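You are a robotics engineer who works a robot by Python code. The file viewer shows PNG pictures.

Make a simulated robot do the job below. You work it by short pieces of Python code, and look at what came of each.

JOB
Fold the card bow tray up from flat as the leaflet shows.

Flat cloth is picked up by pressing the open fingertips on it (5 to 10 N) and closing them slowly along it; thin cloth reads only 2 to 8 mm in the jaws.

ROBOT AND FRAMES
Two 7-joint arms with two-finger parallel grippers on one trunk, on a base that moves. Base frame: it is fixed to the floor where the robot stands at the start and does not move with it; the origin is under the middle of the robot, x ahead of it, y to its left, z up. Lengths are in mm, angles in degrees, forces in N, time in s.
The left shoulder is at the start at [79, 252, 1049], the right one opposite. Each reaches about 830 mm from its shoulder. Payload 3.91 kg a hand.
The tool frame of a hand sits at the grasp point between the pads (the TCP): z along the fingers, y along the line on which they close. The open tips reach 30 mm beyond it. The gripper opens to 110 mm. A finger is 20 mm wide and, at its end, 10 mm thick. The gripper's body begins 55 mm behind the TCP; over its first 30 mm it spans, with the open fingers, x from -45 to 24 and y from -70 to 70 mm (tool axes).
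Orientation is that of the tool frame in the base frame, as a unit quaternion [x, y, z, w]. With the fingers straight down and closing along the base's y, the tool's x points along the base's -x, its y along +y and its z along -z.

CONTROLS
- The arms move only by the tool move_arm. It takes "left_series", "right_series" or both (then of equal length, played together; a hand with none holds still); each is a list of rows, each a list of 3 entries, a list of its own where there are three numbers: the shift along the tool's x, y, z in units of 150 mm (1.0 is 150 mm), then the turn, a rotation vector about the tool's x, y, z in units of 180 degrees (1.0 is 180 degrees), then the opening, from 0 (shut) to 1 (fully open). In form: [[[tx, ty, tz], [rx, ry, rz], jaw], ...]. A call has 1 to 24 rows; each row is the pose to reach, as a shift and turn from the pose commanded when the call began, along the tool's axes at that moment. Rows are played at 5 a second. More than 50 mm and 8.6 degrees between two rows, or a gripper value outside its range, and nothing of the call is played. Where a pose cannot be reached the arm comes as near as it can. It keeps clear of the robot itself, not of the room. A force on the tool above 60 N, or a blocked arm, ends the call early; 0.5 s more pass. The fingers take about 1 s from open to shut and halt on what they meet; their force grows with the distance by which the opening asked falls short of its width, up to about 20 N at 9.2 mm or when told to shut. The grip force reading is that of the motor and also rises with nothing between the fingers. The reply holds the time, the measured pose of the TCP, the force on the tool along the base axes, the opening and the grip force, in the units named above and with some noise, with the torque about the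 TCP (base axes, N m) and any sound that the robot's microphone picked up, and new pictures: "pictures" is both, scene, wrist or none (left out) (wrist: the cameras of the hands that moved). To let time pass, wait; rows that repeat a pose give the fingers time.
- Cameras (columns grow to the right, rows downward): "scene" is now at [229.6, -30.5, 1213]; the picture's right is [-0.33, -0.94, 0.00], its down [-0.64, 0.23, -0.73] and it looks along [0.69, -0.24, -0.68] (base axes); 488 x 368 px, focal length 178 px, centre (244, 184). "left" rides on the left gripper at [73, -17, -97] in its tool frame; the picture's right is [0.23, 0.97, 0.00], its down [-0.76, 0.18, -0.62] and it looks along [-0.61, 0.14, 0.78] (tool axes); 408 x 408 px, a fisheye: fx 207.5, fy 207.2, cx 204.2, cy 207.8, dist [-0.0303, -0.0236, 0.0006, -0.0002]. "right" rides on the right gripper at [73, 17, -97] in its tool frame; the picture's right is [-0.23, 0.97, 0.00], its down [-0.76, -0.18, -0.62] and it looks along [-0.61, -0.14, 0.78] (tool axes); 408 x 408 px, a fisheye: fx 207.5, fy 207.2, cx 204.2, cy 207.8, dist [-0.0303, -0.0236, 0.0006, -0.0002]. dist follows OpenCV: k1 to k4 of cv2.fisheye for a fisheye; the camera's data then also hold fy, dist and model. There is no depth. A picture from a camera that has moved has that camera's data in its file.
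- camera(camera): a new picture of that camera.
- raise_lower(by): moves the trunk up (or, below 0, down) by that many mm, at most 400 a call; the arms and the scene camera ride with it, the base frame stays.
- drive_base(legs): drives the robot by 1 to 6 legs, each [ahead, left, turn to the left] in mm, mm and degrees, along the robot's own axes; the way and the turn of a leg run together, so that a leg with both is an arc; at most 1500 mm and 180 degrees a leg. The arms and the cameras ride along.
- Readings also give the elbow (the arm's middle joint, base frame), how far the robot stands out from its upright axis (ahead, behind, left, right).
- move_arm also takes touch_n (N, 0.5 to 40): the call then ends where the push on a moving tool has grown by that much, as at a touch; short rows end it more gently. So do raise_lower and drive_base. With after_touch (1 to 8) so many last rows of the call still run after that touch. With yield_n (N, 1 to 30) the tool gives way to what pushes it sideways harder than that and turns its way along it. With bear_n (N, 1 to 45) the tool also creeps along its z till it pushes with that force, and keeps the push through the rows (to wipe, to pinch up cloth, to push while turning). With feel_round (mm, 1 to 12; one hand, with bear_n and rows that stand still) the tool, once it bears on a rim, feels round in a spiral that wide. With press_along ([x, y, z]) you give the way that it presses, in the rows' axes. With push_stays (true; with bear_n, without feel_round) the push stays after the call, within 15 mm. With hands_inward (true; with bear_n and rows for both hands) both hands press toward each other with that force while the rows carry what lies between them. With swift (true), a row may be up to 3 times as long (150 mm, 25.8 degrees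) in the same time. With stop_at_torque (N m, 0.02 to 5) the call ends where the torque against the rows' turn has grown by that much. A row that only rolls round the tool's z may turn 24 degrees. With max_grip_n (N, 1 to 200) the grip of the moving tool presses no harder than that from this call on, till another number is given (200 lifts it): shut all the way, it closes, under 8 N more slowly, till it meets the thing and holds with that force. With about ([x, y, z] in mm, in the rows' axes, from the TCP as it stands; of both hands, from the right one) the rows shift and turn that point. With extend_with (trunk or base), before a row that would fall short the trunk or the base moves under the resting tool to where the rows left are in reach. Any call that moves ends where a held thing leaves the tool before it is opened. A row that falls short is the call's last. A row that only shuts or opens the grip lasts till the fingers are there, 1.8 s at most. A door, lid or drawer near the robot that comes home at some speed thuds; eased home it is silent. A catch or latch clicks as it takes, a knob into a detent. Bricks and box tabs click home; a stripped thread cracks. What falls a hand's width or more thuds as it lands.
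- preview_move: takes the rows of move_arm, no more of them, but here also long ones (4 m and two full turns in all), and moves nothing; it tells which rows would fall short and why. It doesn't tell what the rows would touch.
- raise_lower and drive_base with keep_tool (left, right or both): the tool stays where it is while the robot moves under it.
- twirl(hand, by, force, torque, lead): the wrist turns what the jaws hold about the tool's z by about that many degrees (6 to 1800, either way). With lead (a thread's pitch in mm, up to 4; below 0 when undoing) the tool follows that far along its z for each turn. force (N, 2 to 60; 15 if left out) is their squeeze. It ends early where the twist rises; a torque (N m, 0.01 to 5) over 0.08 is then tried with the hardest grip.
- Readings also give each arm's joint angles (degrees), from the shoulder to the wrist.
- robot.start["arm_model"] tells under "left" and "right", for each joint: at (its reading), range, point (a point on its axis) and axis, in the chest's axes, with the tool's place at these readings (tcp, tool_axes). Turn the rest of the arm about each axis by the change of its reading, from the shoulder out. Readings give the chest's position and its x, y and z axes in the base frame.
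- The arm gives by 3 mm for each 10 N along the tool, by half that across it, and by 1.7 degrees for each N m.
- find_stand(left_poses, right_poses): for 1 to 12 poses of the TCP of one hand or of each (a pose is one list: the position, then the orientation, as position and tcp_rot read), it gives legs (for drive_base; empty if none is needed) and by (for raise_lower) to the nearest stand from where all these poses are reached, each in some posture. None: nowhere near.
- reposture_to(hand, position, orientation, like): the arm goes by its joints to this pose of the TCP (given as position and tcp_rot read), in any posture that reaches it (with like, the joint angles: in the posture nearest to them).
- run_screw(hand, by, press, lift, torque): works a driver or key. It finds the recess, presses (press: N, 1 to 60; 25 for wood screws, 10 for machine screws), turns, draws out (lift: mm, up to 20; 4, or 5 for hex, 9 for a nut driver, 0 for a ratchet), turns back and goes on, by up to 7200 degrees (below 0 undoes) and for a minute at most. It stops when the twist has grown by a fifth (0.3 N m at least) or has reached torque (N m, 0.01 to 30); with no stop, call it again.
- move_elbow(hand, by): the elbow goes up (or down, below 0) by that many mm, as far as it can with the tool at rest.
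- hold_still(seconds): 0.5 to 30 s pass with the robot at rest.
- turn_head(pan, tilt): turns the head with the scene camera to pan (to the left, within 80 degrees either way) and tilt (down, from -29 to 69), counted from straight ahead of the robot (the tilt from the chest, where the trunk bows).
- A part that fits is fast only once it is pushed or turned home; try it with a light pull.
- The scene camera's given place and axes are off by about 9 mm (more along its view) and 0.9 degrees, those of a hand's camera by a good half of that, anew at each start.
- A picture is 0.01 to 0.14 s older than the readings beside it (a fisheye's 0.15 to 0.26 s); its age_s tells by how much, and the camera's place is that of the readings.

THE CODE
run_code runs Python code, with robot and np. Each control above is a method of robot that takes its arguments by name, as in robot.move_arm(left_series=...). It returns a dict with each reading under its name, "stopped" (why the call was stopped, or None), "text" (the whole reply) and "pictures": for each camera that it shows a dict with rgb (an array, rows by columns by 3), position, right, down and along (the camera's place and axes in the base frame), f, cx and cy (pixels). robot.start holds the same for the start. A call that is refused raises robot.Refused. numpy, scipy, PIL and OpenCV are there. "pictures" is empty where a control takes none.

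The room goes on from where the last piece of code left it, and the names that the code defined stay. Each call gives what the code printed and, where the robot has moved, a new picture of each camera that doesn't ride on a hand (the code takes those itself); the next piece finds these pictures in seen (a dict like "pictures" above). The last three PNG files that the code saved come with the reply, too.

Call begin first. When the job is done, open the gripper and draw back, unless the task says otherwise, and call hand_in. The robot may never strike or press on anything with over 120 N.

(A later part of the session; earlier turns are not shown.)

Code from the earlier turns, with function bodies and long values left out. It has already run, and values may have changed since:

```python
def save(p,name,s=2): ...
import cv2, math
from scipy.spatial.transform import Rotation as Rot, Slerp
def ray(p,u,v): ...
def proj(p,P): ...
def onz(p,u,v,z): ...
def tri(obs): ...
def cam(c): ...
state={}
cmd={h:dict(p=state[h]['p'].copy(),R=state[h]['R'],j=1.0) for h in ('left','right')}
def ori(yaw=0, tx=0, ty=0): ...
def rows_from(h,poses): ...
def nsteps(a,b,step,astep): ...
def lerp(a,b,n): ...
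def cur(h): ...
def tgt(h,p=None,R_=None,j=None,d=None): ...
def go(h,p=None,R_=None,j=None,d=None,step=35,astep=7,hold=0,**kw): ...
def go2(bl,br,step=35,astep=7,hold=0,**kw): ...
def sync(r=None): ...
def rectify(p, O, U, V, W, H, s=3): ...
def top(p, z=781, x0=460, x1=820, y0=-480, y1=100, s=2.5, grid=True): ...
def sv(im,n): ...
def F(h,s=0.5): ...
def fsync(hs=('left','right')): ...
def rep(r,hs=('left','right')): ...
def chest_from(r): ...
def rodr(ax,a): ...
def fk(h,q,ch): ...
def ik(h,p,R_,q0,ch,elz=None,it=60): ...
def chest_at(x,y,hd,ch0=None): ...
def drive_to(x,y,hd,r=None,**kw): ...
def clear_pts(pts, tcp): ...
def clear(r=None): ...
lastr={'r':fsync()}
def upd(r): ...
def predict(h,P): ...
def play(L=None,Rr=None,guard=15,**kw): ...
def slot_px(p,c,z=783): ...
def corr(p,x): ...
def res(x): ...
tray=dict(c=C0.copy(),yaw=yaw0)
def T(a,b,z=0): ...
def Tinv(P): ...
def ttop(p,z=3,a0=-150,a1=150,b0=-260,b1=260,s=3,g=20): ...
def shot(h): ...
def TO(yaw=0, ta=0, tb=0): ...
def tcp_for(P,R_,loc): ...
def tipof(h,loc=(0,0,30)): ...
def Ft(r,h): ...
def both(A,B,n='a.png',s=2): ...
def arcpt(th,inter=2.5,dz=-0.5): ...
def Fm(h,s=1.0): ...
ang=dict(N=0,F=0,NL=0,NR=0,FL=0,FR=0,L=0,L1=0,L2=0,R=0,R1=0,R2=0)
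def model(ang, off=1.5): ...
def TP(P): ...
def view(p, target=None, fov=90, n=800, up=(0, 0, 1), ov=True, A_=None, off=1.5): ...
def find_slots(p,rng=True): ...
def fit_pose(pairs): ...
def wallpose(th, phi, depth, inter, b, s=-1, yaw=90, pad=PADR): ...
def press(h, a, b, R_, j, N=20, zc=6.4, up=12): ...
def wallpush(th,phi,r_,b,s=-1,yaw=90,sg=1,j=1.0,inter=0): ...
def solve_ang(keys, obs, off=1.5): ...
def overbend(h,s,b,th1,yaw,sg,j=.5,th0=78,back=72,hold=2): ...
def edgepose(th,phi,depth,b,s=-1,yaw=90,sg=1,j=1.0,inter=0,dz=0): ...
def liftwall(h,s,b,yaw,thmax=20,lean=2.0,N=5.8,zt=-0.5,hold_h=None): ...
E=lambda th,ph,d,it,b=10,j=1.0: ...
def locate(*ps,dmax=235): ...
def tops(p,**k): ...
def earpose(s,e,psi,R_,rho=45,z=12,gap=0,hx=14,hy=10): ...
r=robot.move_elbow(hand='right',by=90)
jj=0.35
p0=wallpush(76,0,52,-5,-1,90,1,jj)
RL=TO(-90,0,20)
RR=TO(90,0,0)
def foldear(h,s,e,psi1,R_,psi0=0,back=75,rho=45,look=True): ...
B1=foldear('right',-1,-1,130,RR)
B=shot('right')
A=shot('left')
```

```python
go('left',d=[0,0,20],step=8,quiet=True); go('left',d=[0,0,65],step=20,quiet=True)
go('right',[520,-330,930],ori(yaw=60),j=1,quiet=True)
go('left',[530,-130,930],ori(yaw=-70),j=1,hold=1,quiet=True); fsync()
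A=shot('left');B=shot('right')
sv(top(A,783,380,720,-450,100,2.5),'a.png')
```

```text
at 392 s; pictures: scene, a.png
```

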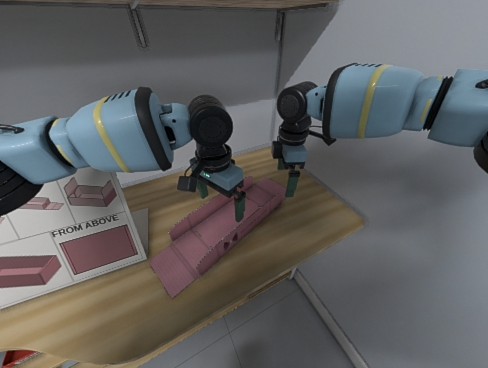

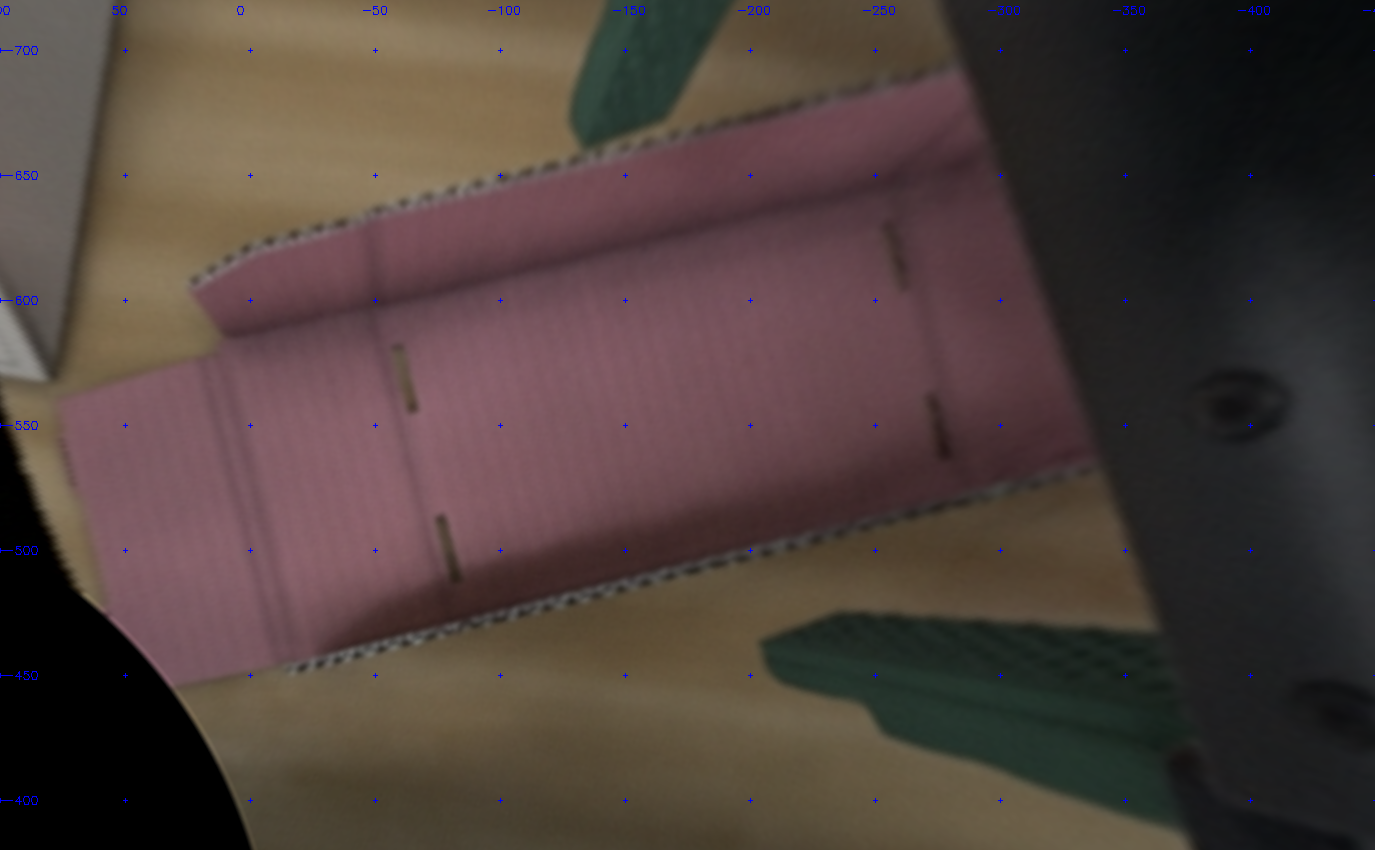

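```python
tray.update(c=np.array([559,-168.5]),yaw=14.1); locate(A,dmax=300)
Rg=TO(-90,2,0)
go('left',tcp_for(T(64,10,85),Rg,[0,0,30]),Rg,j=0.35,step=25,hold=2,quiet=True); fsync(['left'])
go('left',tcp_for(T(65,10,30),Rg,[0,0,30]),step=12,hold=1,quiet=True)
r=go('left',j=0,hold=5,max_grip_n=8)
old=dict(tray); loc=Tinv(cmd['left']['p']); Rloc=Rot.from_euler('z',-tray['yaw'],degrees=True)*cmd['left']['R']
P=[]
for k in np.linspace(0,1,21)[1:]:
    kk=min(1,k*1.25)
    tray.update(c=old['c']+np.array([k*(470-old['c'][0]),kk*(-175-old['c'][1])]),yaw=old['yaw']+k*(-5-old['yaw']))
    P.append((T(*loc),Rot.from_euler('z',tray['yaw'],degrees=True)*Rloc,0))
r=play(P+[P[-1]],None)
go('left',j=0.35,hold=3,quiet=True,max_grip_n=200)
go('left',d=[0,0,65],step=20,quiet=True)
go('left',tcp_for(T(0,30,110),TO(-90),[0,0,30]),TO(-90),j=1,hold=1,quiet=True)
A=shot('left'); locate(A,dmax=300)
sv(np.vstack([top(A,783,380,620,-450,150,2.5),cv2.resize(tops(A),(1500,750))]),'a.png')
```

```text
too few slots 1
t 398.8 stopped: None
  left [619.7, -142.3, 840.4] z [-0.03, -0.01, -1.0] y [0.97, 0.25, -0.04] F [0.5, 0.7, -0.6] w 2.6 g 8.5 q [121, 18, -94, 72, 92, -85, 10] el [575, 166, 1053]
t 403.1 stopped: None
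  left [535.0, -172.4, 839.4] z [-0.03, -0.0, -1.0] y [1.0, -0.08, -0.03] F [0.4, 0.0, 0.5] w 2.6 g 8.2 q [122, 13, -94, 81, 92, -85, 5] el [566, 135, 1050]
too few slots 1
at 407 s; pictures: scene, a.png
```

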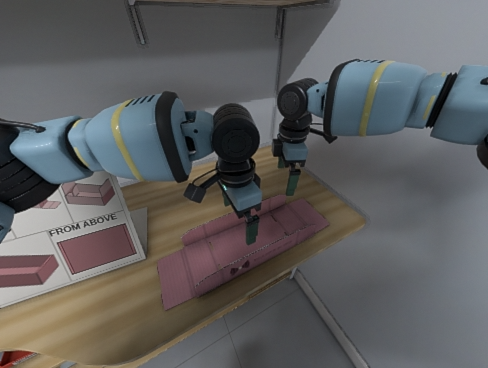

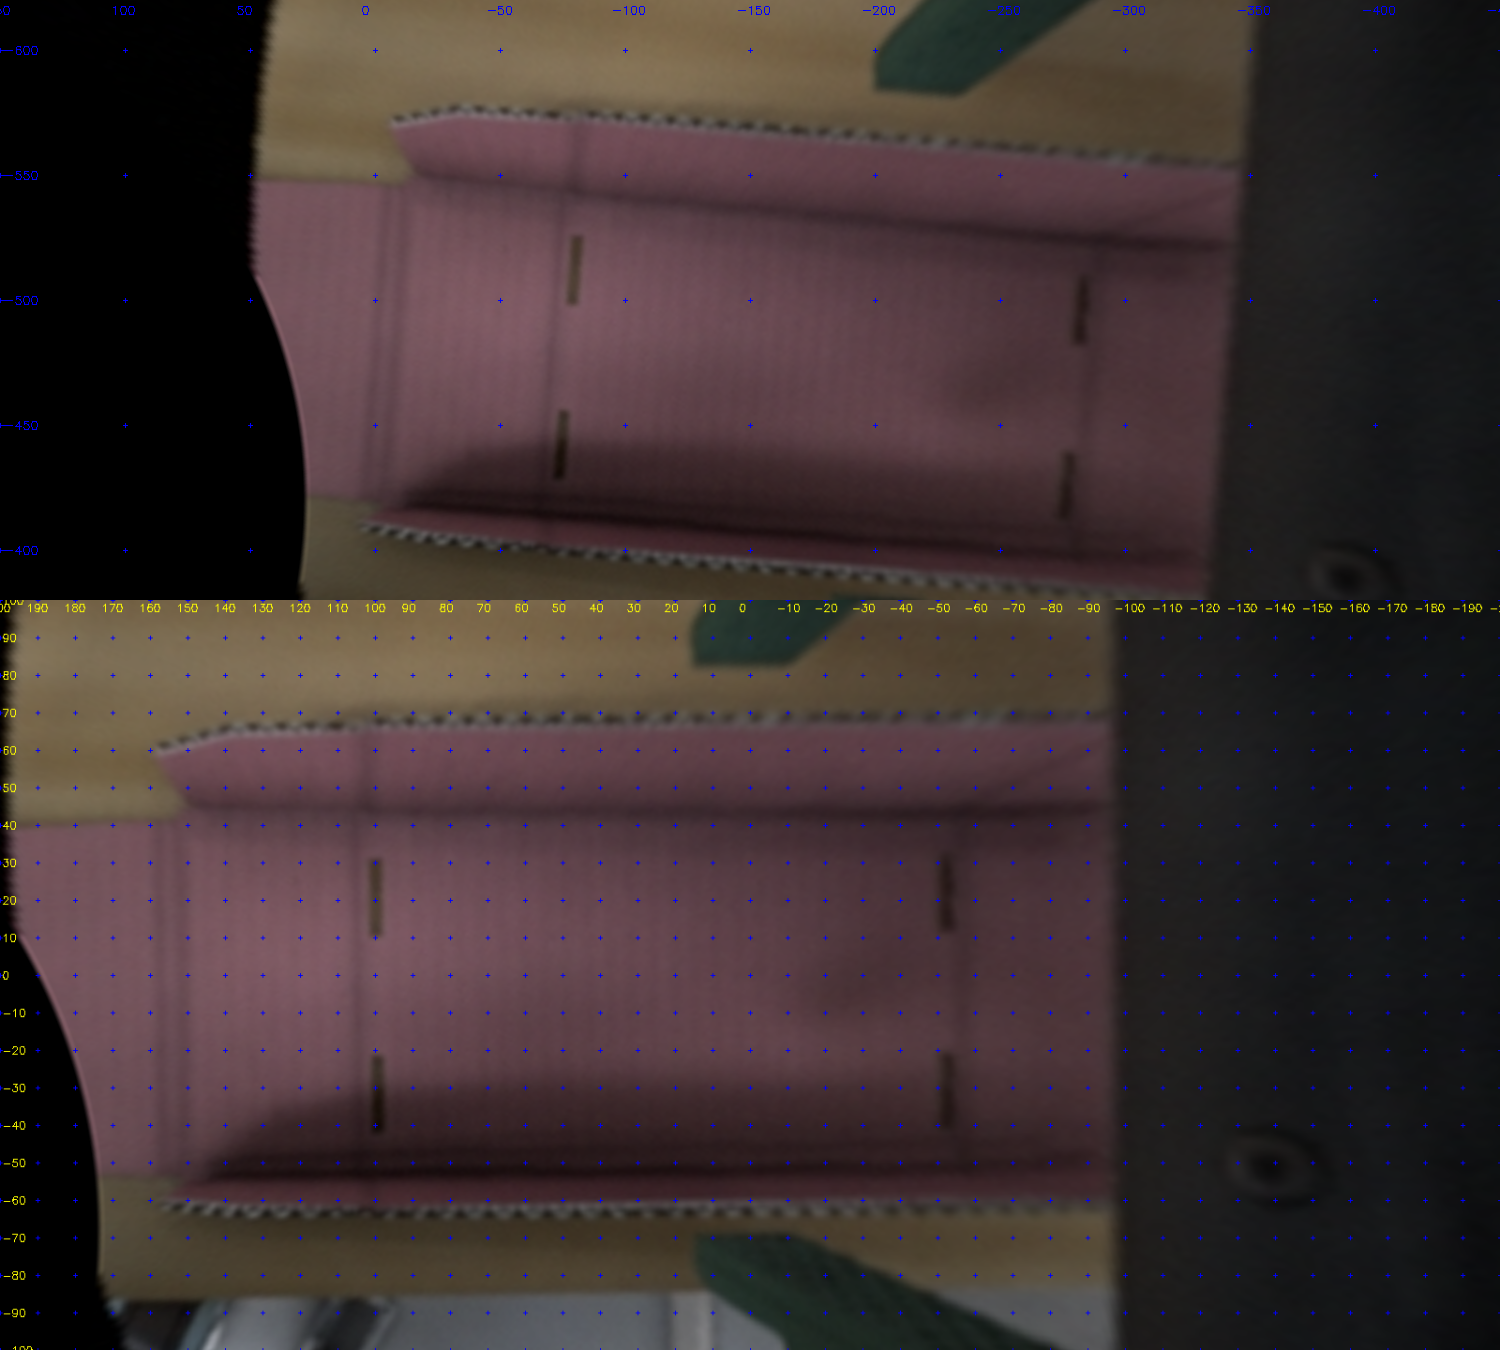

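```python
def find_slots(p,verbose=False):
    out=[];s=3
    tp=np.ones((int(37*s),int(13*s)),np.float32); tp[5*s:32*s,int(4.2*s):int(8.8*s)+1]=0; tp=cv2.GaussianBlur(tp,(0,0),2.0)
    for sa,sb in ((1,1),(-1,1),(1,-1),(-1,-1)):
        a1=sa*35+30;b1=sb*101.3+20
        im=rectify(p,T(a1,b1,3),T(0,-1)-T(0,0),T(-1,0)-T(0,0),40,60,s).astype(np.float32)
        g=np.log(np.maximum(im[...,0]-im[...,1]+0.5*(im[...,2]-im[...,1]),0)+8)
        m=cv2.matchTemplate(g,tp,cv2.TM_CCOEFF_NORMED); v,u=np.unravel_index(m.argmax(),m.shape)
        a=a1-(v+(tp.shape[0]-1)/2)/s;b=b1-(u+(tp.shape[1]-1)/2)/s
        if verbose: print(sa,sb,round(float(m.max()),2),round(a,1),round(b,1))
        if m.max()>0.75: out.append(((sa*35,sb*101.3),T(a,b)[:2]))
    return out
find_slots(A,True); locate(A,dmax=330)
sv(tops(A),'a.png')
```

```text
1 1 0.96 33.7 98.6
-1 1 0.79 -37.3 98.0
1 -1 0.85 36.3 -104.6
-1 -1 0.79 -38.0 -104.6
tray [ 468.4 -178. ] -4.72 n 4 res 2.2
at 407 s; pictures: a.png
```

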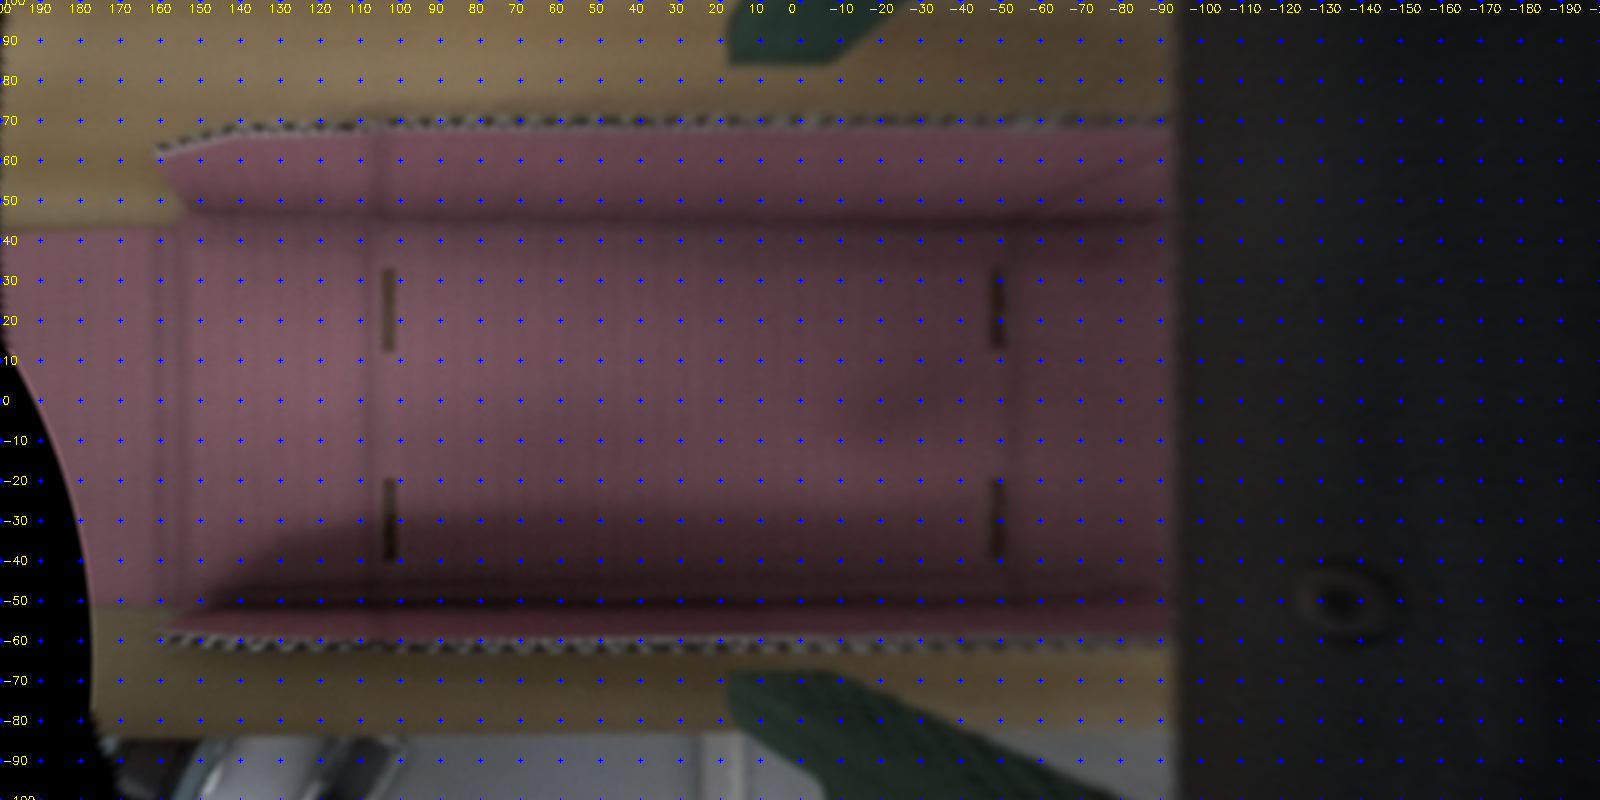

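```python
tray['c']=tray['c']+[0.6,0]
RL=TO(-90,0,20); 
go('left',tcp_for(T(0,55,85),RL,[0,0,30]),RL,j=0.78,step=25,hold=1,quiet=True); fsync(['left'])
press('left',0,55,RL,0.78,20)
Rg=TO(90,-1,0)
r=go('right',tcp_for(T(-64,-55,90),Rg,[0,0,30]),Rg,j=0.3,step=25,hold=2); clear(r); fsync(['right'])
go('right',tcp_for(T(-64,-55,22),Rg,[0,0,30]),step=12,hold=1,quiet=True)
go('right',tcp_for(T(-67,-55,22),Rg,[0,0,30]),j=0,hold=5,max_grip_n=8)
go('right',j=0.3,hold=3,quiet=True,max_grip_n=200)
go('right',d=[0,0,70],step=20,quiet=True)
go('right',tcp_for(T(10,-70,90),TO(90),[0,0,30]),TO(90),j=1,step=25,hold=1,quiet=True)
B=shot('right');A=shot('left'); find_slots(A,True);find_slots(B,True); locate(A,B)
sv(tops(B),'a.png')
```

```text
press left [-2.1 56.9  7. ] [ 2.   2.1 19.9]
t 414.6 stopped: None
  right [401.3, -225.3, 900.7] z [0.01, -0.01, -1.0] y [-1.0, 0.08, -0.01] F [-1.0, -0.1, 0.4] w 33.3 g 0.0 q [148, 26, -113, 110, 108, -71, -40] el [169, -410, 1179]
  clear left {'wall': 402, 'leaf': 69, 'shelf': 195, 'table': 45}
  clear right {'wall': 50, 'leaf': 324, 'shelf': 267, 'table': 137}
t 418.6 stopped: None
  right [396.6, -231.3, 833.3] z [0.01, -0.0, -1.0] y [-1.0, 0.08, -0.01] F [-4.9, -0.7, -0.2] w 2.7 g 13.2 q [143, 25, -119, 112, 100, -65, -38] el [179, -413, 1145]
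1 1 0.93 35.0 101.3
-1 1 0.87 -36.0 101.0
1 -1 0.34 26.0 -101.3
-1 -1 0.38 -23.3 -112.0
1 1 0.36 29.0 101.6
-1 1 0.27 -27.7 101.6
1 -1 0.96 34.0 -100.6
-1 -1 0.92 -36.0 -101.0
tray [ 468.3 -177.8] -4.82 n 4 res 0.6
at 423 s; pictures: scene, a.png
```

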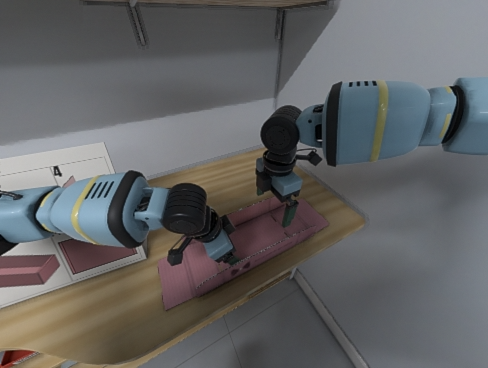

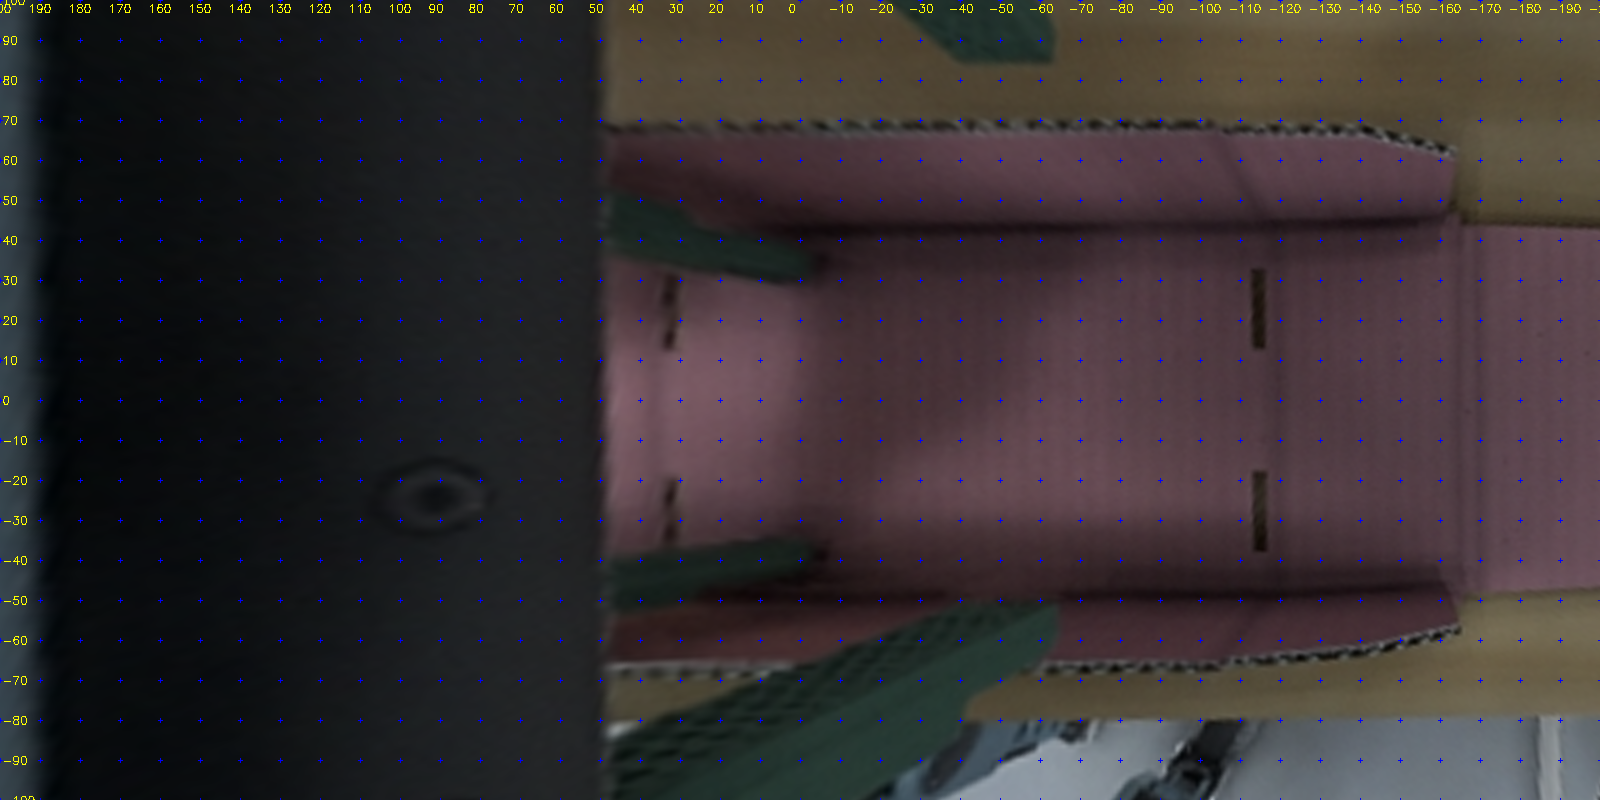

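```python
ang['N']=89;ang['F']=89;ang['NR']=0
def earpose(s,e,psi,yaw=0,rho=46,z=10,gap=0,lean=10):
    f=math.radians(psi); w=np.array([-s*math.sin(f),e*math.cos(f)]); m=np.array([s*math.cos(f),e*math.sin(f)])
    c=np.array([s*66.5,e*104.5])+rho*w+m*(1.5+gap+10*abs(m[0])+10*abs(m[1]))
    R_=TO(yaw,lean*m[0],lean*m[1])
    return (tcp_for(T(c[0],c[1],z),R_,[0,0,30]),R_,0.0)
def pl(h,P,**k): return play(*((P,None) if h=='left' else (None,P)),**k)
def ear_start(h,s,e,psi0=0,**k):
    p0=earpose(s,e,psi0,gap=8,**k); z=p0[1].apply([0,0,-1.])
    r=go(h,p0[0]+z*72,p0[1],j=0,step=25,hold=2,quiet=True); fsync([h]); clear(lastr['r'])
    go(h,p0[0],p0[1],step=15,hold=1,quiet=True)
def ear_push(h,s,e,psis,fmax=4,**k):
    for ps in psis:
        r=pl(h,[earpose(s,e,ps,**k)],quiet=True); f=Ft(r,h); print(ps,tipof(h),f)
        if np.linalg.norm(f)>fmax: print('force!'); return False
    return True
ear_start('right',-1,-1)
ok=ear_push('right',-1,-1,[0,5,10,15,20,25,30,37,45])
B=shot('right');A=shot('left'); locate(A,B); ang['NR']=45
sv(view(B,(-40,-130,20),90,up=T(1,0)-T(0,0))['ov'],'a.png')
```

```text
Traceback (most recent call last):
  File "code57", line 18, in <module>
    ear_start('right',-1,-1)
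    ~~~~~~~~~^^^^^^^^^^^^^^^
  File "code57", line 11, in ear_start
    r=go(h,p0[0]+z*72,p0[1],j=0,step=25,hold=2,quiet=True); fsync([h]); clear(lastr['r'])
  File "code3", line 62, in go
    return play(P,None,**kw) if h=='left' else play(None,P,**kw)
                                               ~~~~^^^^^^^^^^^^^
  File "code25", line 22, in play
    if w[k]<guard and w[k]<now[k]-1: raise Exception(f'guard {h} {w} margin {mm} err {ee} el {el}')
                                     ^^^^^^^^^^^^^^^^^^^^^^^^^^^^^^^^^^^^^^^^^^^^^^^^^^^^^^^^^^^^^^
Exception: guard right {'wall': 8, 'leaf': 312, 'shelf': 215, 'table': 125} margin 10 err 0.0 el [  67.2 -449.2 1196. ]
at 423 s; pictures: none, as the robot has not moved
```

```python
go('left',d=[0,0,20],step=8,quiet=True); go('left',d=[0,0,70],step=20,quiet=True)
r=drive_to(68,148,-32); fsync(); clear(lastr['r'])
go2((tcp_for(T(0,55,90),RL,[0,0,30]),RL,0.78),(tcp_for(T(0,-70,90),TO(60),[0,0,30]),TO(60),1),hold=2,quiet=True); fsync()
B=shot('right');A=shot('left'); locate(A,B)
RL=TO(-90,0,20); press('left',0,55,RL,0.78,20)
ear_start('right',-1,-1)
ok=ear_push('right',-1,-1,[0,5,10,15,20,25,30,37,45])
B=shot('right');A=shot('left'); locate(A,B); ang['NR']=45
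sv(view(B,(-40,-130,20),90,up=T(1,0)-T(0,0))['ov'],'a.png')
```

```text
t 427.5 stopped: None
  left [481.2, -60.3, 894.2] z [-0.03, -0.34, -0.94] y [1.0, -0.07, -0.0] F [-0.7, -0.3, 0.9] w 86.1 g 0.2 q [124, 31, -88, 117, 84, -73, 24] el [599, 290, 1062]
  right [483.3, -196.6, 901.4] z [0.0, 0.0, -1.0] y [-1.0, 0.08, -0.0] F [-1.0, 0.5, 0.4] w 109.8 g 0.0 q [144, 19, -113, 91, 110, -74, -52] el [218, -338, 1165]
[67.6, 150.1, -31.8] [602.0, 313.0, 462.0, 409.0]
  clear left {'wall': 453, 'leaf': 92, 'shelf': 153, 'table': 125}
  clear right {'wall': 124, 'leaf': 256, 'shelf': 199, 'table': 137}
tray [ 467.4 -177.9] -5.27 n 3 res 0.7
press left [-1.1 54.   6.4] [ 0.4  3.  20. ]
  clear left {'wall': 399, 'leaf': 70, 'shelf': 195, 'table': 45}
  clear right {'wall': 29, 'leaf': 427, 'shelf': 339, 'table': 126}
0 [ -79.1 -150.5    9.4] [-1.1 -0.4 -0.1]
5 [ -76.2 -150.5   11.2] [-0.2  0.1  0.3]
10 [ -72.4 -151.6   10.2] [-0.6  0.   0.8]
15 [ -67.4 -151.8   10.6] [-1.3  0.4 -0.3]
20 [ -65.2 -150.7    9.7] [-1.3  1.6  1.1]
25 [ -63.3 -151.7   10.2] [-1.6  1.3  0.3]
30 [ -59.3 -150.7   10.2] [-0.8  0.3 -0.7]
37 [ -52.  -149.5   11.1] [-1.8  0.5  0.3]
45 [ -45.7 -145.5   10. ] [-1.7  0.6  0. ]
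tray [ 467.4 -177.3] -4.18 n 2 res 0.0
at 446 s; pictures: scene, a.png
```

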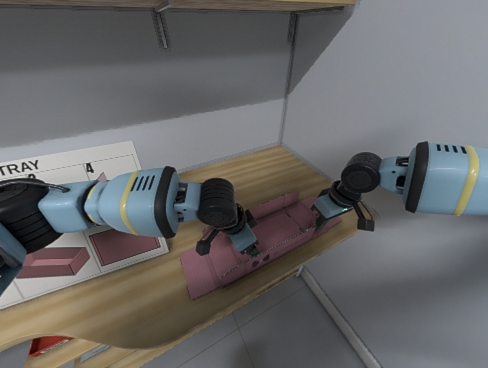

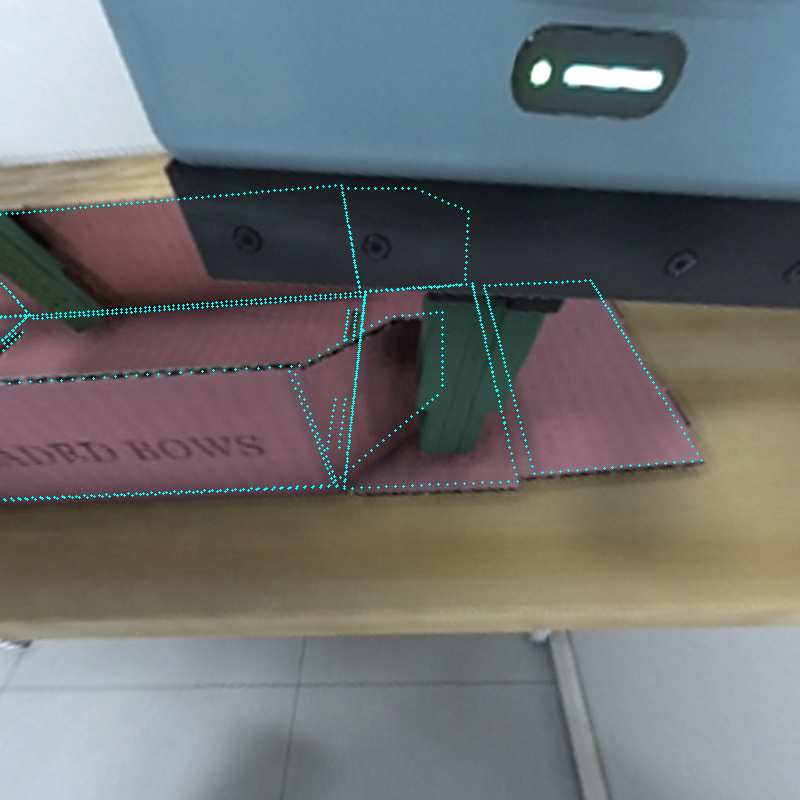

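```python
tray.update(c=np.array([467.5,-177.8]),yaw=-5.1)
def locate(*ps,dmax=300):
    pr=[]
    for p in ps: pr+=[x for x in find_slots(p) if np.linalg.norm(np.r_[x[1],783]-p['position'])<dmax]
    if len({x[0][1] for x in pr})==2: fit_pose(pr)
    else: print('one end only: offsets',[np.round(Tinv(np.r_[x[1],783])[:2]-x[0],1).tolist() for x in pr])
def ear_leave(h,s,e,psi1,back=72,**k):
    pl(h,[earpose(s,e,ps,**k) for ps in list(np.arange(psi1-8,back,-8))+[back]*2],quiet=True)
    go(h,d=cmd[h]['R'].apply([0,0,-75.]),step=20,quiet=True)
ok=ear_push('right',-1,-1,[52,60,68,76,84,92,100,108,116,123,130,130,130])
if ok:
    ear_leave('right',-1,-1,130)
    go('right',tcp_for(T(0,-70,85),TO(60),[0,0,30]),TO(60),j=1,hold=1,quiet=True)
    B=shot('right');A=shot('left'); locate(A,B); ang['NR']=90
    sv(ttop(B,z=60,a0=-100,a1=100,b0=-200,b1=50,s=5,g=10),'a.png')
```

```text
52 [ -40.9 -143.3    9.7] [-1.   0.6  0.2]
60 [ -35.3 -139.3   11.5] [ 0.8 -0.6 -0.8]
68 [ -31.7 -135.1   10.4] [-0.6 -0.4 -0.4]
76 [ -26.1 -128.2   10.1] [ 0.4 -1.4 -0.2]
84 [ -24.  -120.6    9.9] [ 0.5 -0.1  0. ]
92 [ -22.3 -114.     9.9] [-0.3 -0.5 -0.5]
100 [ -18.3 -106.     9.8] [ 0.4 -0.7  1.3]
108 [ -19.5 -102.8    9.6] [ 0.1 -1.   0.1]
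116 [-18.7 -97.9   9.7] [ 0.8  0.4 -0.6]
123 [-19.5 -91.9   9.8] [ 0.4 -0.6  0.5]
130 [-23.9 -85.6   9.4] [ 1.1 -0.6  0. ]
130 [-23.7 -85.7   9.8] [-0.2 -0.7 -0.7]
130 [-23.7 -85.8   9.9] [ 0.6 -1.5  0.3]
tray [ 469.  -176.1] -3.67 n 4 res 6.9
at 460 s; pictures: scene, a.png
```

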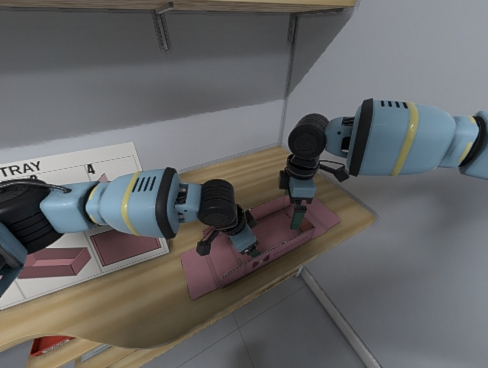

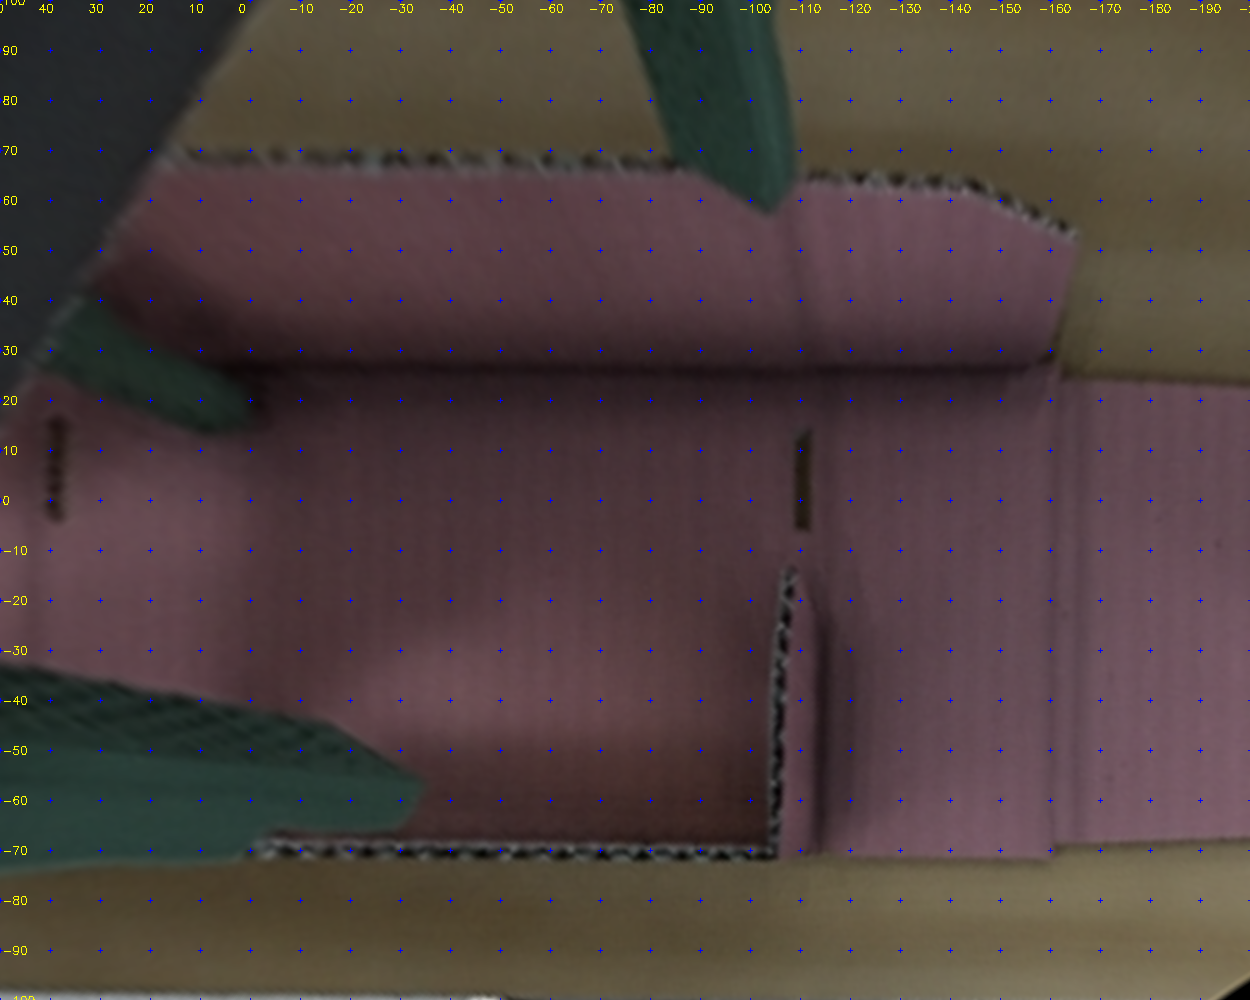

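```python
import itertools
def locate(*ps,dmax=320):
    pr=[]
    for p in ps: pr+=[x for x in find_slots(p) if np.linalg.norm(np.r_[x[1],783]-p['position'])<dmax]
    def rs(pairs):
        X=np.array([p[0] for p in pairs],float);Y=np.array([p[1] for p in pairs]);xm,ym=X.mean(0),Y.mean(0);H=(X-xm).T@(Y-ym);t=math.atan2(H[0,1]-H[1,0],H[0,0]+H[1,1])
        Rm=np.array([[math.cos(t),-math.sin(t)],[math.sin(t),math.cos(t)]]);return np.abs((X-xm)@Rm.T+ym-Y).max()
    for n in range(len(pr),1,-1):
        c=[(rs(x),i,x) for i,x in enumerate(itertools.combinations(pr,n)) if len({y[0][1] for y in x})==2]
        if c and min(c)[0]<1.6: fit_pose(list(min(c)[2])); return True
    print('no fit: offsets',[np.round(Tinv(np.r_[x[1],783])[:2]-x[0],1).tolist() for x in pr]); return False
locate(A,B)
for ln in (10,7):
    P=[earpose(1,-1,ps,lean=ln) for ps in (0,20,45,70,90,110,130)]
    P=lerp(cur('right'),P[0],6)+P
    print(ln,predict('right',P)); print(robot.preview_move(right_series=rows_from('right',P))['text'])
```

```text
tray [ 466.  -177.2] -4.93 n 3 res 0.5
10 ({'wall': 73, 'leaf': 308, 'shelf': 207, 'table': 54}, 28, np.float64(0.2), array([ 130.4,   31.3, -112.2,   90.5,  101.2,  -62.9,   28.6]), array([ 173.2, -388.1, 1096.7]))
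every row is in reach
7 ({'wall': 79, 'leaf': 309, 'shelf': 210, 'table': 55}, 32, np.float64(0.2), array([ 130.9,   29.3, -112.7,   89.2,  100.9,  -65.4,   29.3]), array([ 182.3, -382. , 1099.6]))
every row is in reach
at 460 s; pictures: scene
```

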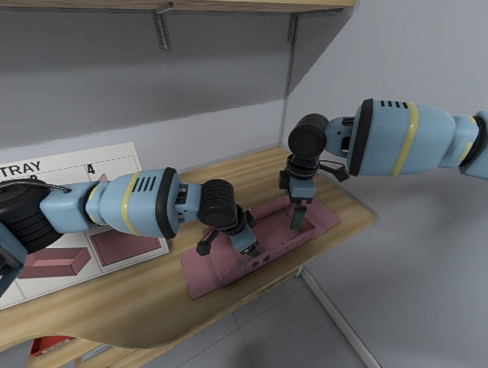

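```python
ear_start('right',1,-1)
ok=ear_push('right',1,-1,[0,6,12,18,24,30,37,45,52,60,68,76,84,92,100,108,116,124,131,131,131])
if ok:
    ear_leave('right',1,-1,131)
    go('right',tcp_for(T(20,-70,85),TO(70),[0,0,30]),TO(70),j=1,hold=1,quiet=True)
    B=shot('right');A=shot('left'); locate(A,B); ang['FR']=90
    sv(ttop(B,z=60,a0=-100,a1=100,b0=-200,b1=50,s=5,g=10),'a.png')
```

```text
clear left {'wall': 401, 'leaf': 73, 'shelf': 193, 'table': 44}
  clear right {'wall': 150, 'leaf': 343, 'shelf': 141, 'table': 124}
0 [  77.1 -151.8   10.5] [ 0.2  0.2 -0.5]
6 [  74.9 -152.6    9.3] [ 0.2 -0.4 -0.5]
12 [  71.5 -153.5    9.5] [ 0.2 -0.4 -0.4]
18 [  66.2 -153.4   10.9] [ 1.8 -0.3 -0.4]
24 [  60.8 -153.6   10.4] [ 0.7 -1.1  0.3]
30 [  56.9 -152.4    9.2] [ 1.2 -0.5  0.5]
37 [  52.5 -149.9   10.5] [ 0.7 -0.3 -0.2]
45 [  46.2 -148.4   10. ] [ 1.1 -1.3  0. ]
52 [  40.4 -144.2   10.4] [ 0.5 -0.8  0.7]
60 [  34.4 -141.3   11.4] [ 1.4 -0.8  0.8]
68 [  28.7 -136.     9.5] [-0.  -0.9  0.8]
76 [  25.2 -128.9   10.8] [ 0.6  0.3 -0.4]
84 [  21.8 -122.3   11.9] [ 0.2 -0.7  0.5]
92 [  20.5 -115.7   11.5] [ 0.5 -0.2 -0.1]
100 [  17.7 -111.    11.4] [ 0.6 -0.9 -1.4]
108 [  18.3 -104.4   11.1] [ 0.7 -0.9 -0.2]
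116 [ 18.3 -98.8  11.3] [ 0.3 -0.4  0.8]
124 [ 20.6 -91.3  11.2] [-0.2 -1.2 -0.4]
131 [ 20.7 -86.6  10. ] [-0.7 -1.2  0.4]
131 [ 20.8 -86.6  10. ] [-0.5 -1.3  0.2]
131 [ 20.8 -86.6  10. ] [0.3 0.5 0.8]
no fit: offsets [[1.0, -1.7], [1.3, -2.3]]
at 484 s; pictures: scene, a.png
```

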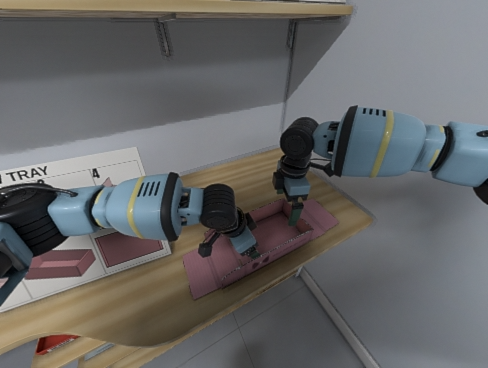

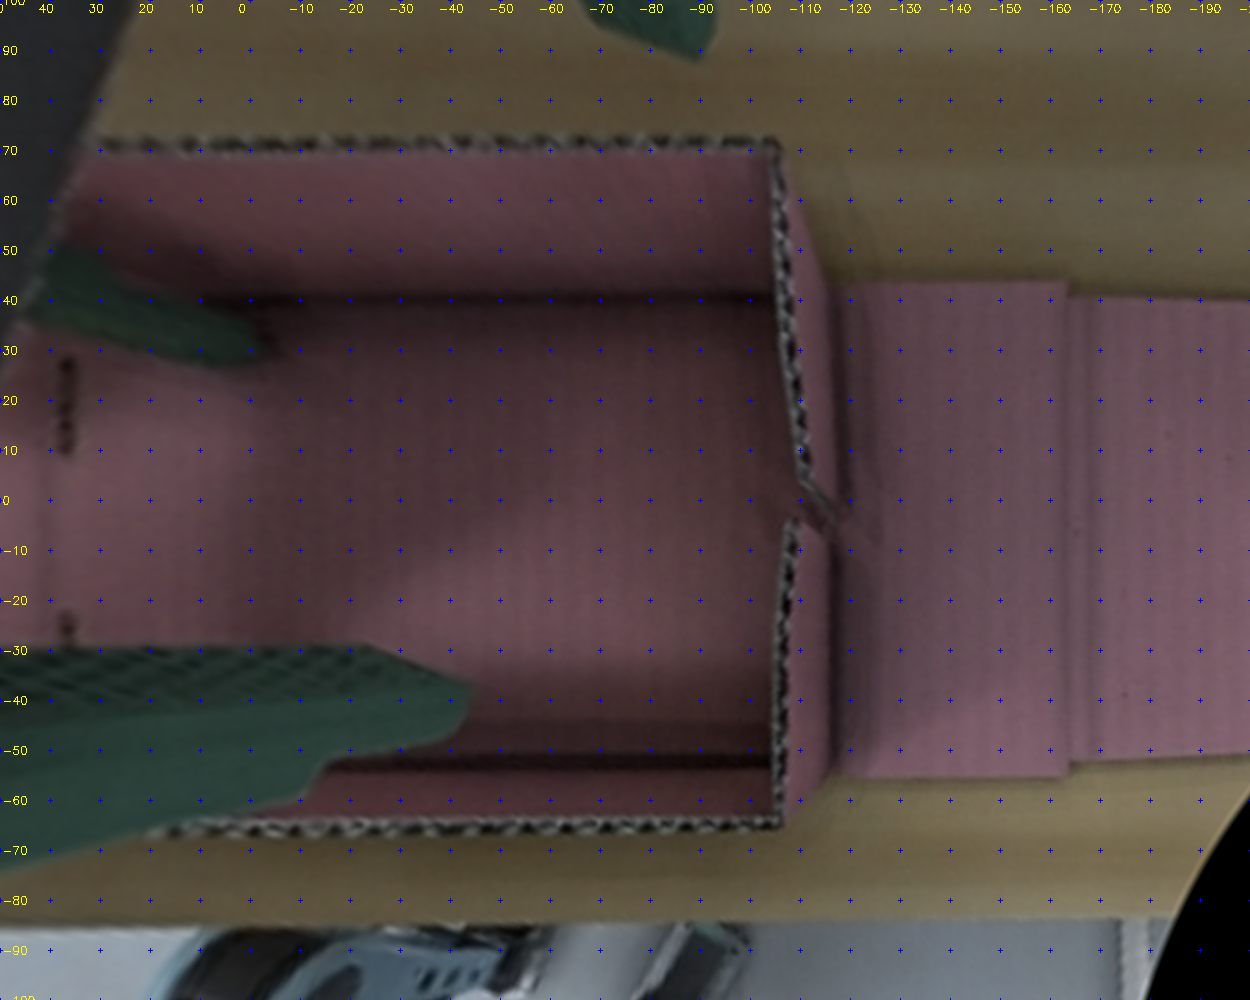

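```python
tray['c']=tray['c']+[1.5,-1.2]
ear_start('right',1,-1,psi0=80)
pl('right',[earpose(1,-1,ps) for ps in (84,92,100,108,116,124,131,131,131)],quiet=True); print(tipof('right'))
ear_leave('right',1,-1,131,back=78)
go('right',tcp_for(T(20,-50,85),TO(70),[0,0,30]),TO(70),j=1,hold=1,quiet=True)
B=shot('right');A=shot('left'); locate(A,B); ang['FR']=90
sv(ttop(B,z=60,a0=-100,a1=100,b0=-200,b1=50,s=5,g=10),'a.png')
for s in (-1,1):
    P=[earpose(s,1,ps) for ps in (0,20,45,70,90,110,130)]
    P=lerp(cur('left'),P[0],6)+P
    print(s,predict('left',P)); print(robot.preview_move(left_series=rows_from('left',P))['text'])
```

```text
clear left {'wall': 399, 'leaf': 80, 'shelf': 188, 'table': 45}
  clear right {'wall': 78, 'leaf': 381, 'shelf': 198, 'table': 126}
[ 21.4 -86.    8.9]
no fit: offsets [[-0.3, -0.7], [-0.3, -1.7], [-1.3, 1.7]]
-1 ({'wall': 410, 'leaf': 62, 'shelf': 193, 'table': 39}, 15, np.float64(0.1), array([105.1,  19.6, -83.1, 102. ,  79.1, -85.2, 107.5]), array([573.3, 230.9, 990.6]))
every row is in reach
1 ({'wall': 409, 'leaf': 48, 'shelf': 184, 'table': 40}, 29, np.float64(0.1), array([114.7,  19.5, -94.5, 102.9,  73.6, -80.1, 112.6]), array([ 581.1,  225.2, 1038.1]))
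every row is in reach
at 497 s; pictures: scene, a.png
```

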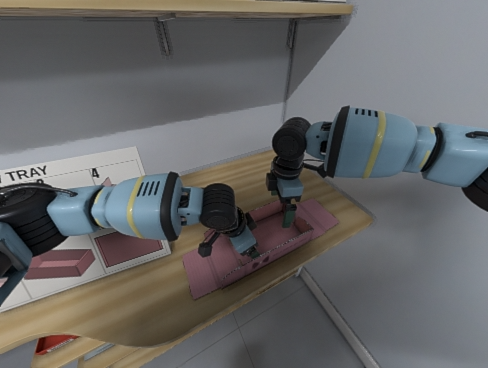

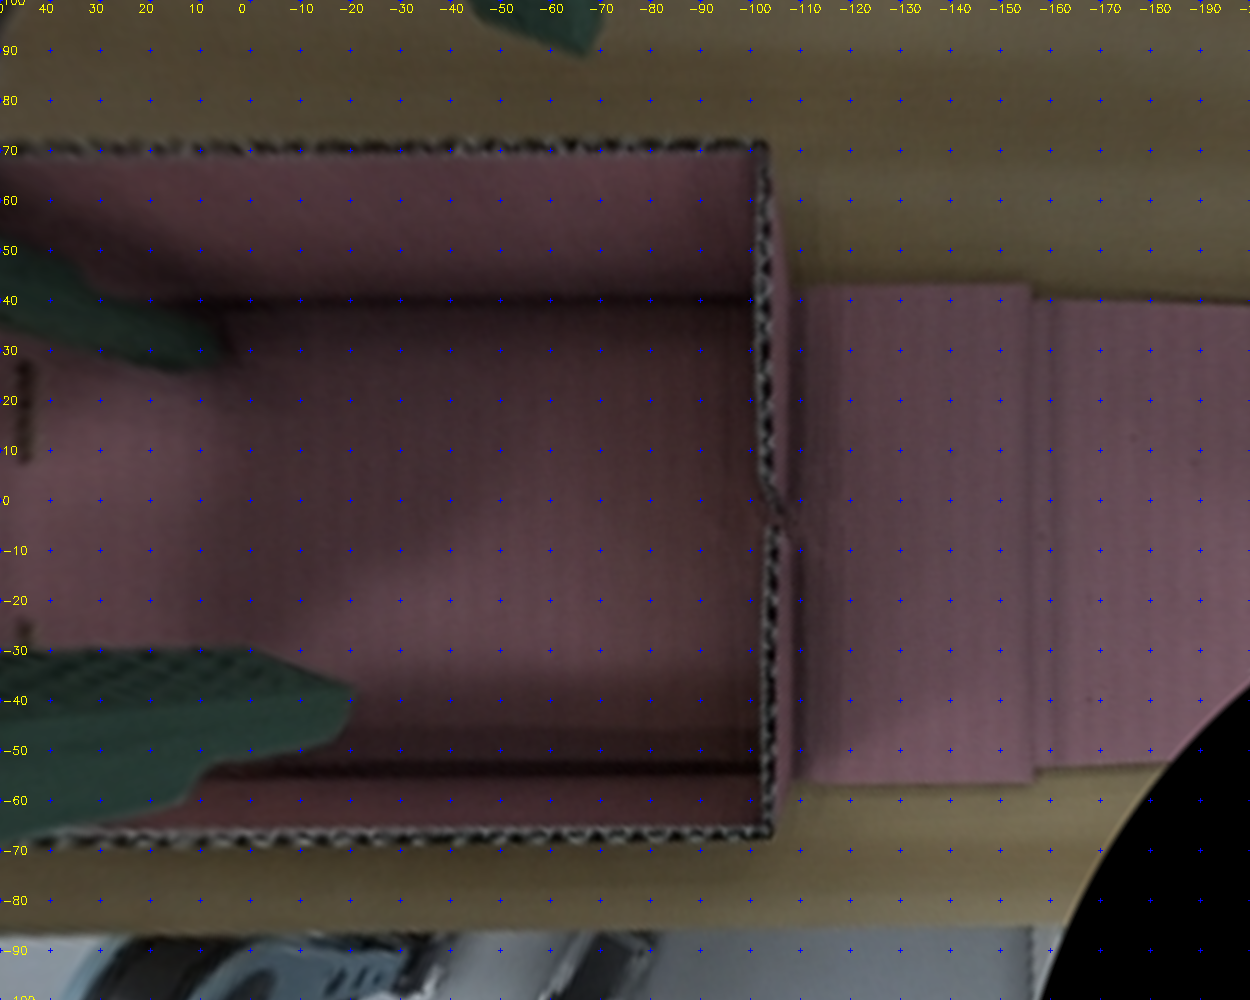

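```python
go('left',d=[0,0,20],step=8,quiet=True); go('left',d=[0,0,70],step=20,quiet=True)
RR=TO(90,0,-20)
go2((tcp_for(T(0,70,100),TO(-70),[0,0,30]),TO(-70),1),(tcp_for(T(0,-52,90),RR,[0,0,30]),RR,0.78),hold=2,quiet=True); fsync()
B=shot('right');A=shot('left'); locate(A,B,dmax=340)
RR=TO(90,0,-20); press('right',0,-52,RR,0.78,20)
A=shot('left'); locate(A,dmax=340)
sv(ttop(A,z=63,a0=-100,a1=100,b0=-120,b1=200,s=4,g=10),'b.png')
ear_start('left',-1,1)
ok=ear_push('left',-1,1,[0,6,12,18,24,30,37,45,52,60,68,76,84,92,100,108,116,124,132,132,132])
if ok:
    ear_leave('left',-1,1,132)
    go('left',tcp_for(T(0,60,85),TO(-70),[0,0,30]),TO(-70),j=1,hold=1,quiet=True)
    A=shot('left'); locate(A); ang['NL']=90
    sv(ttop(A,z=61,a0=-100,a1=100,b0=-50,b1=200,s=5,g=10),'a.png')
```

```text
tray [ 466.5 -176.9] -4.88 n 4 res 1.5
press right [  0.4 -51.8   6.5] [-3.  -0.2 19.6]
no fit: offsets [[0.7, -1.0], [0.3, -1.7]]
  clear left {'wall': 462, 'leaf': 139, 'shelf': 125, 'table': 126}
  clear right {'wall': 69, 'leaf': 306, 'shelf': 285, 'table': 45}
0 [-75.9 151.3   8.1] [-0.5  1.   0.4]
6 [-73.1 152.1   7.5] [-0.3 -0.2  0.3]
12 [-68.  153.6   9.1] [-1.4 -0.2 -1.2]
18 [-63.8 154.8   8.4] [-0.9  0.2  0. ]
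24 [-59.4 154.8   6.9] [-1.6  0.6 -0.4]
30 [-55.1 153.8   7.5] [-1.1  0.7 -0.4]
37 [-50.4 151.6   8.3] [-1.7  0.8  0.3]
45 [-43.  149.3   7.2] [-1.2 -0.  -1.4]
52 [-38.  145.3   8.6] [-0.9  0.6  0.5]
60 [-34.5 141.7   7.8] [-0.5  1.7 -0.6]
68 [-28.5 136.3   8.4] [-0.7  0.  -0.1]
76 [-24.1 129.9   8.4] [-1.3  1.1 -1.2]
84 [-21.  122.9   7.4] [-0.1  1.1 -0.3]
92 [-19.1 115.9   8.1] [0.  0.8 0.2]
100 [-17.9 111.5   6.8] [0.2 1.1 0.1]
108 [-16.1 104.4   7.9] [ 0.2  0.9 -0.9]
116 [-16.7  97.2   8.6] [ 0.3  0.7 -0.7]
124 [-18.1  93.9   9.3] [-1.   2.1  0.3]
132 [-21.2  87.9  10.6] [-0.4  1.5 -0.4]
132 [-21.2  88.   10.6] [ 0.3  1.  -1. ]
132 [-21.3  87.9  10.7] [-0.2  1.  -0.5]
no fit: offsets [[1.7, -1.7]]
at 530 s; pictures: scene, b.png, a.png
```

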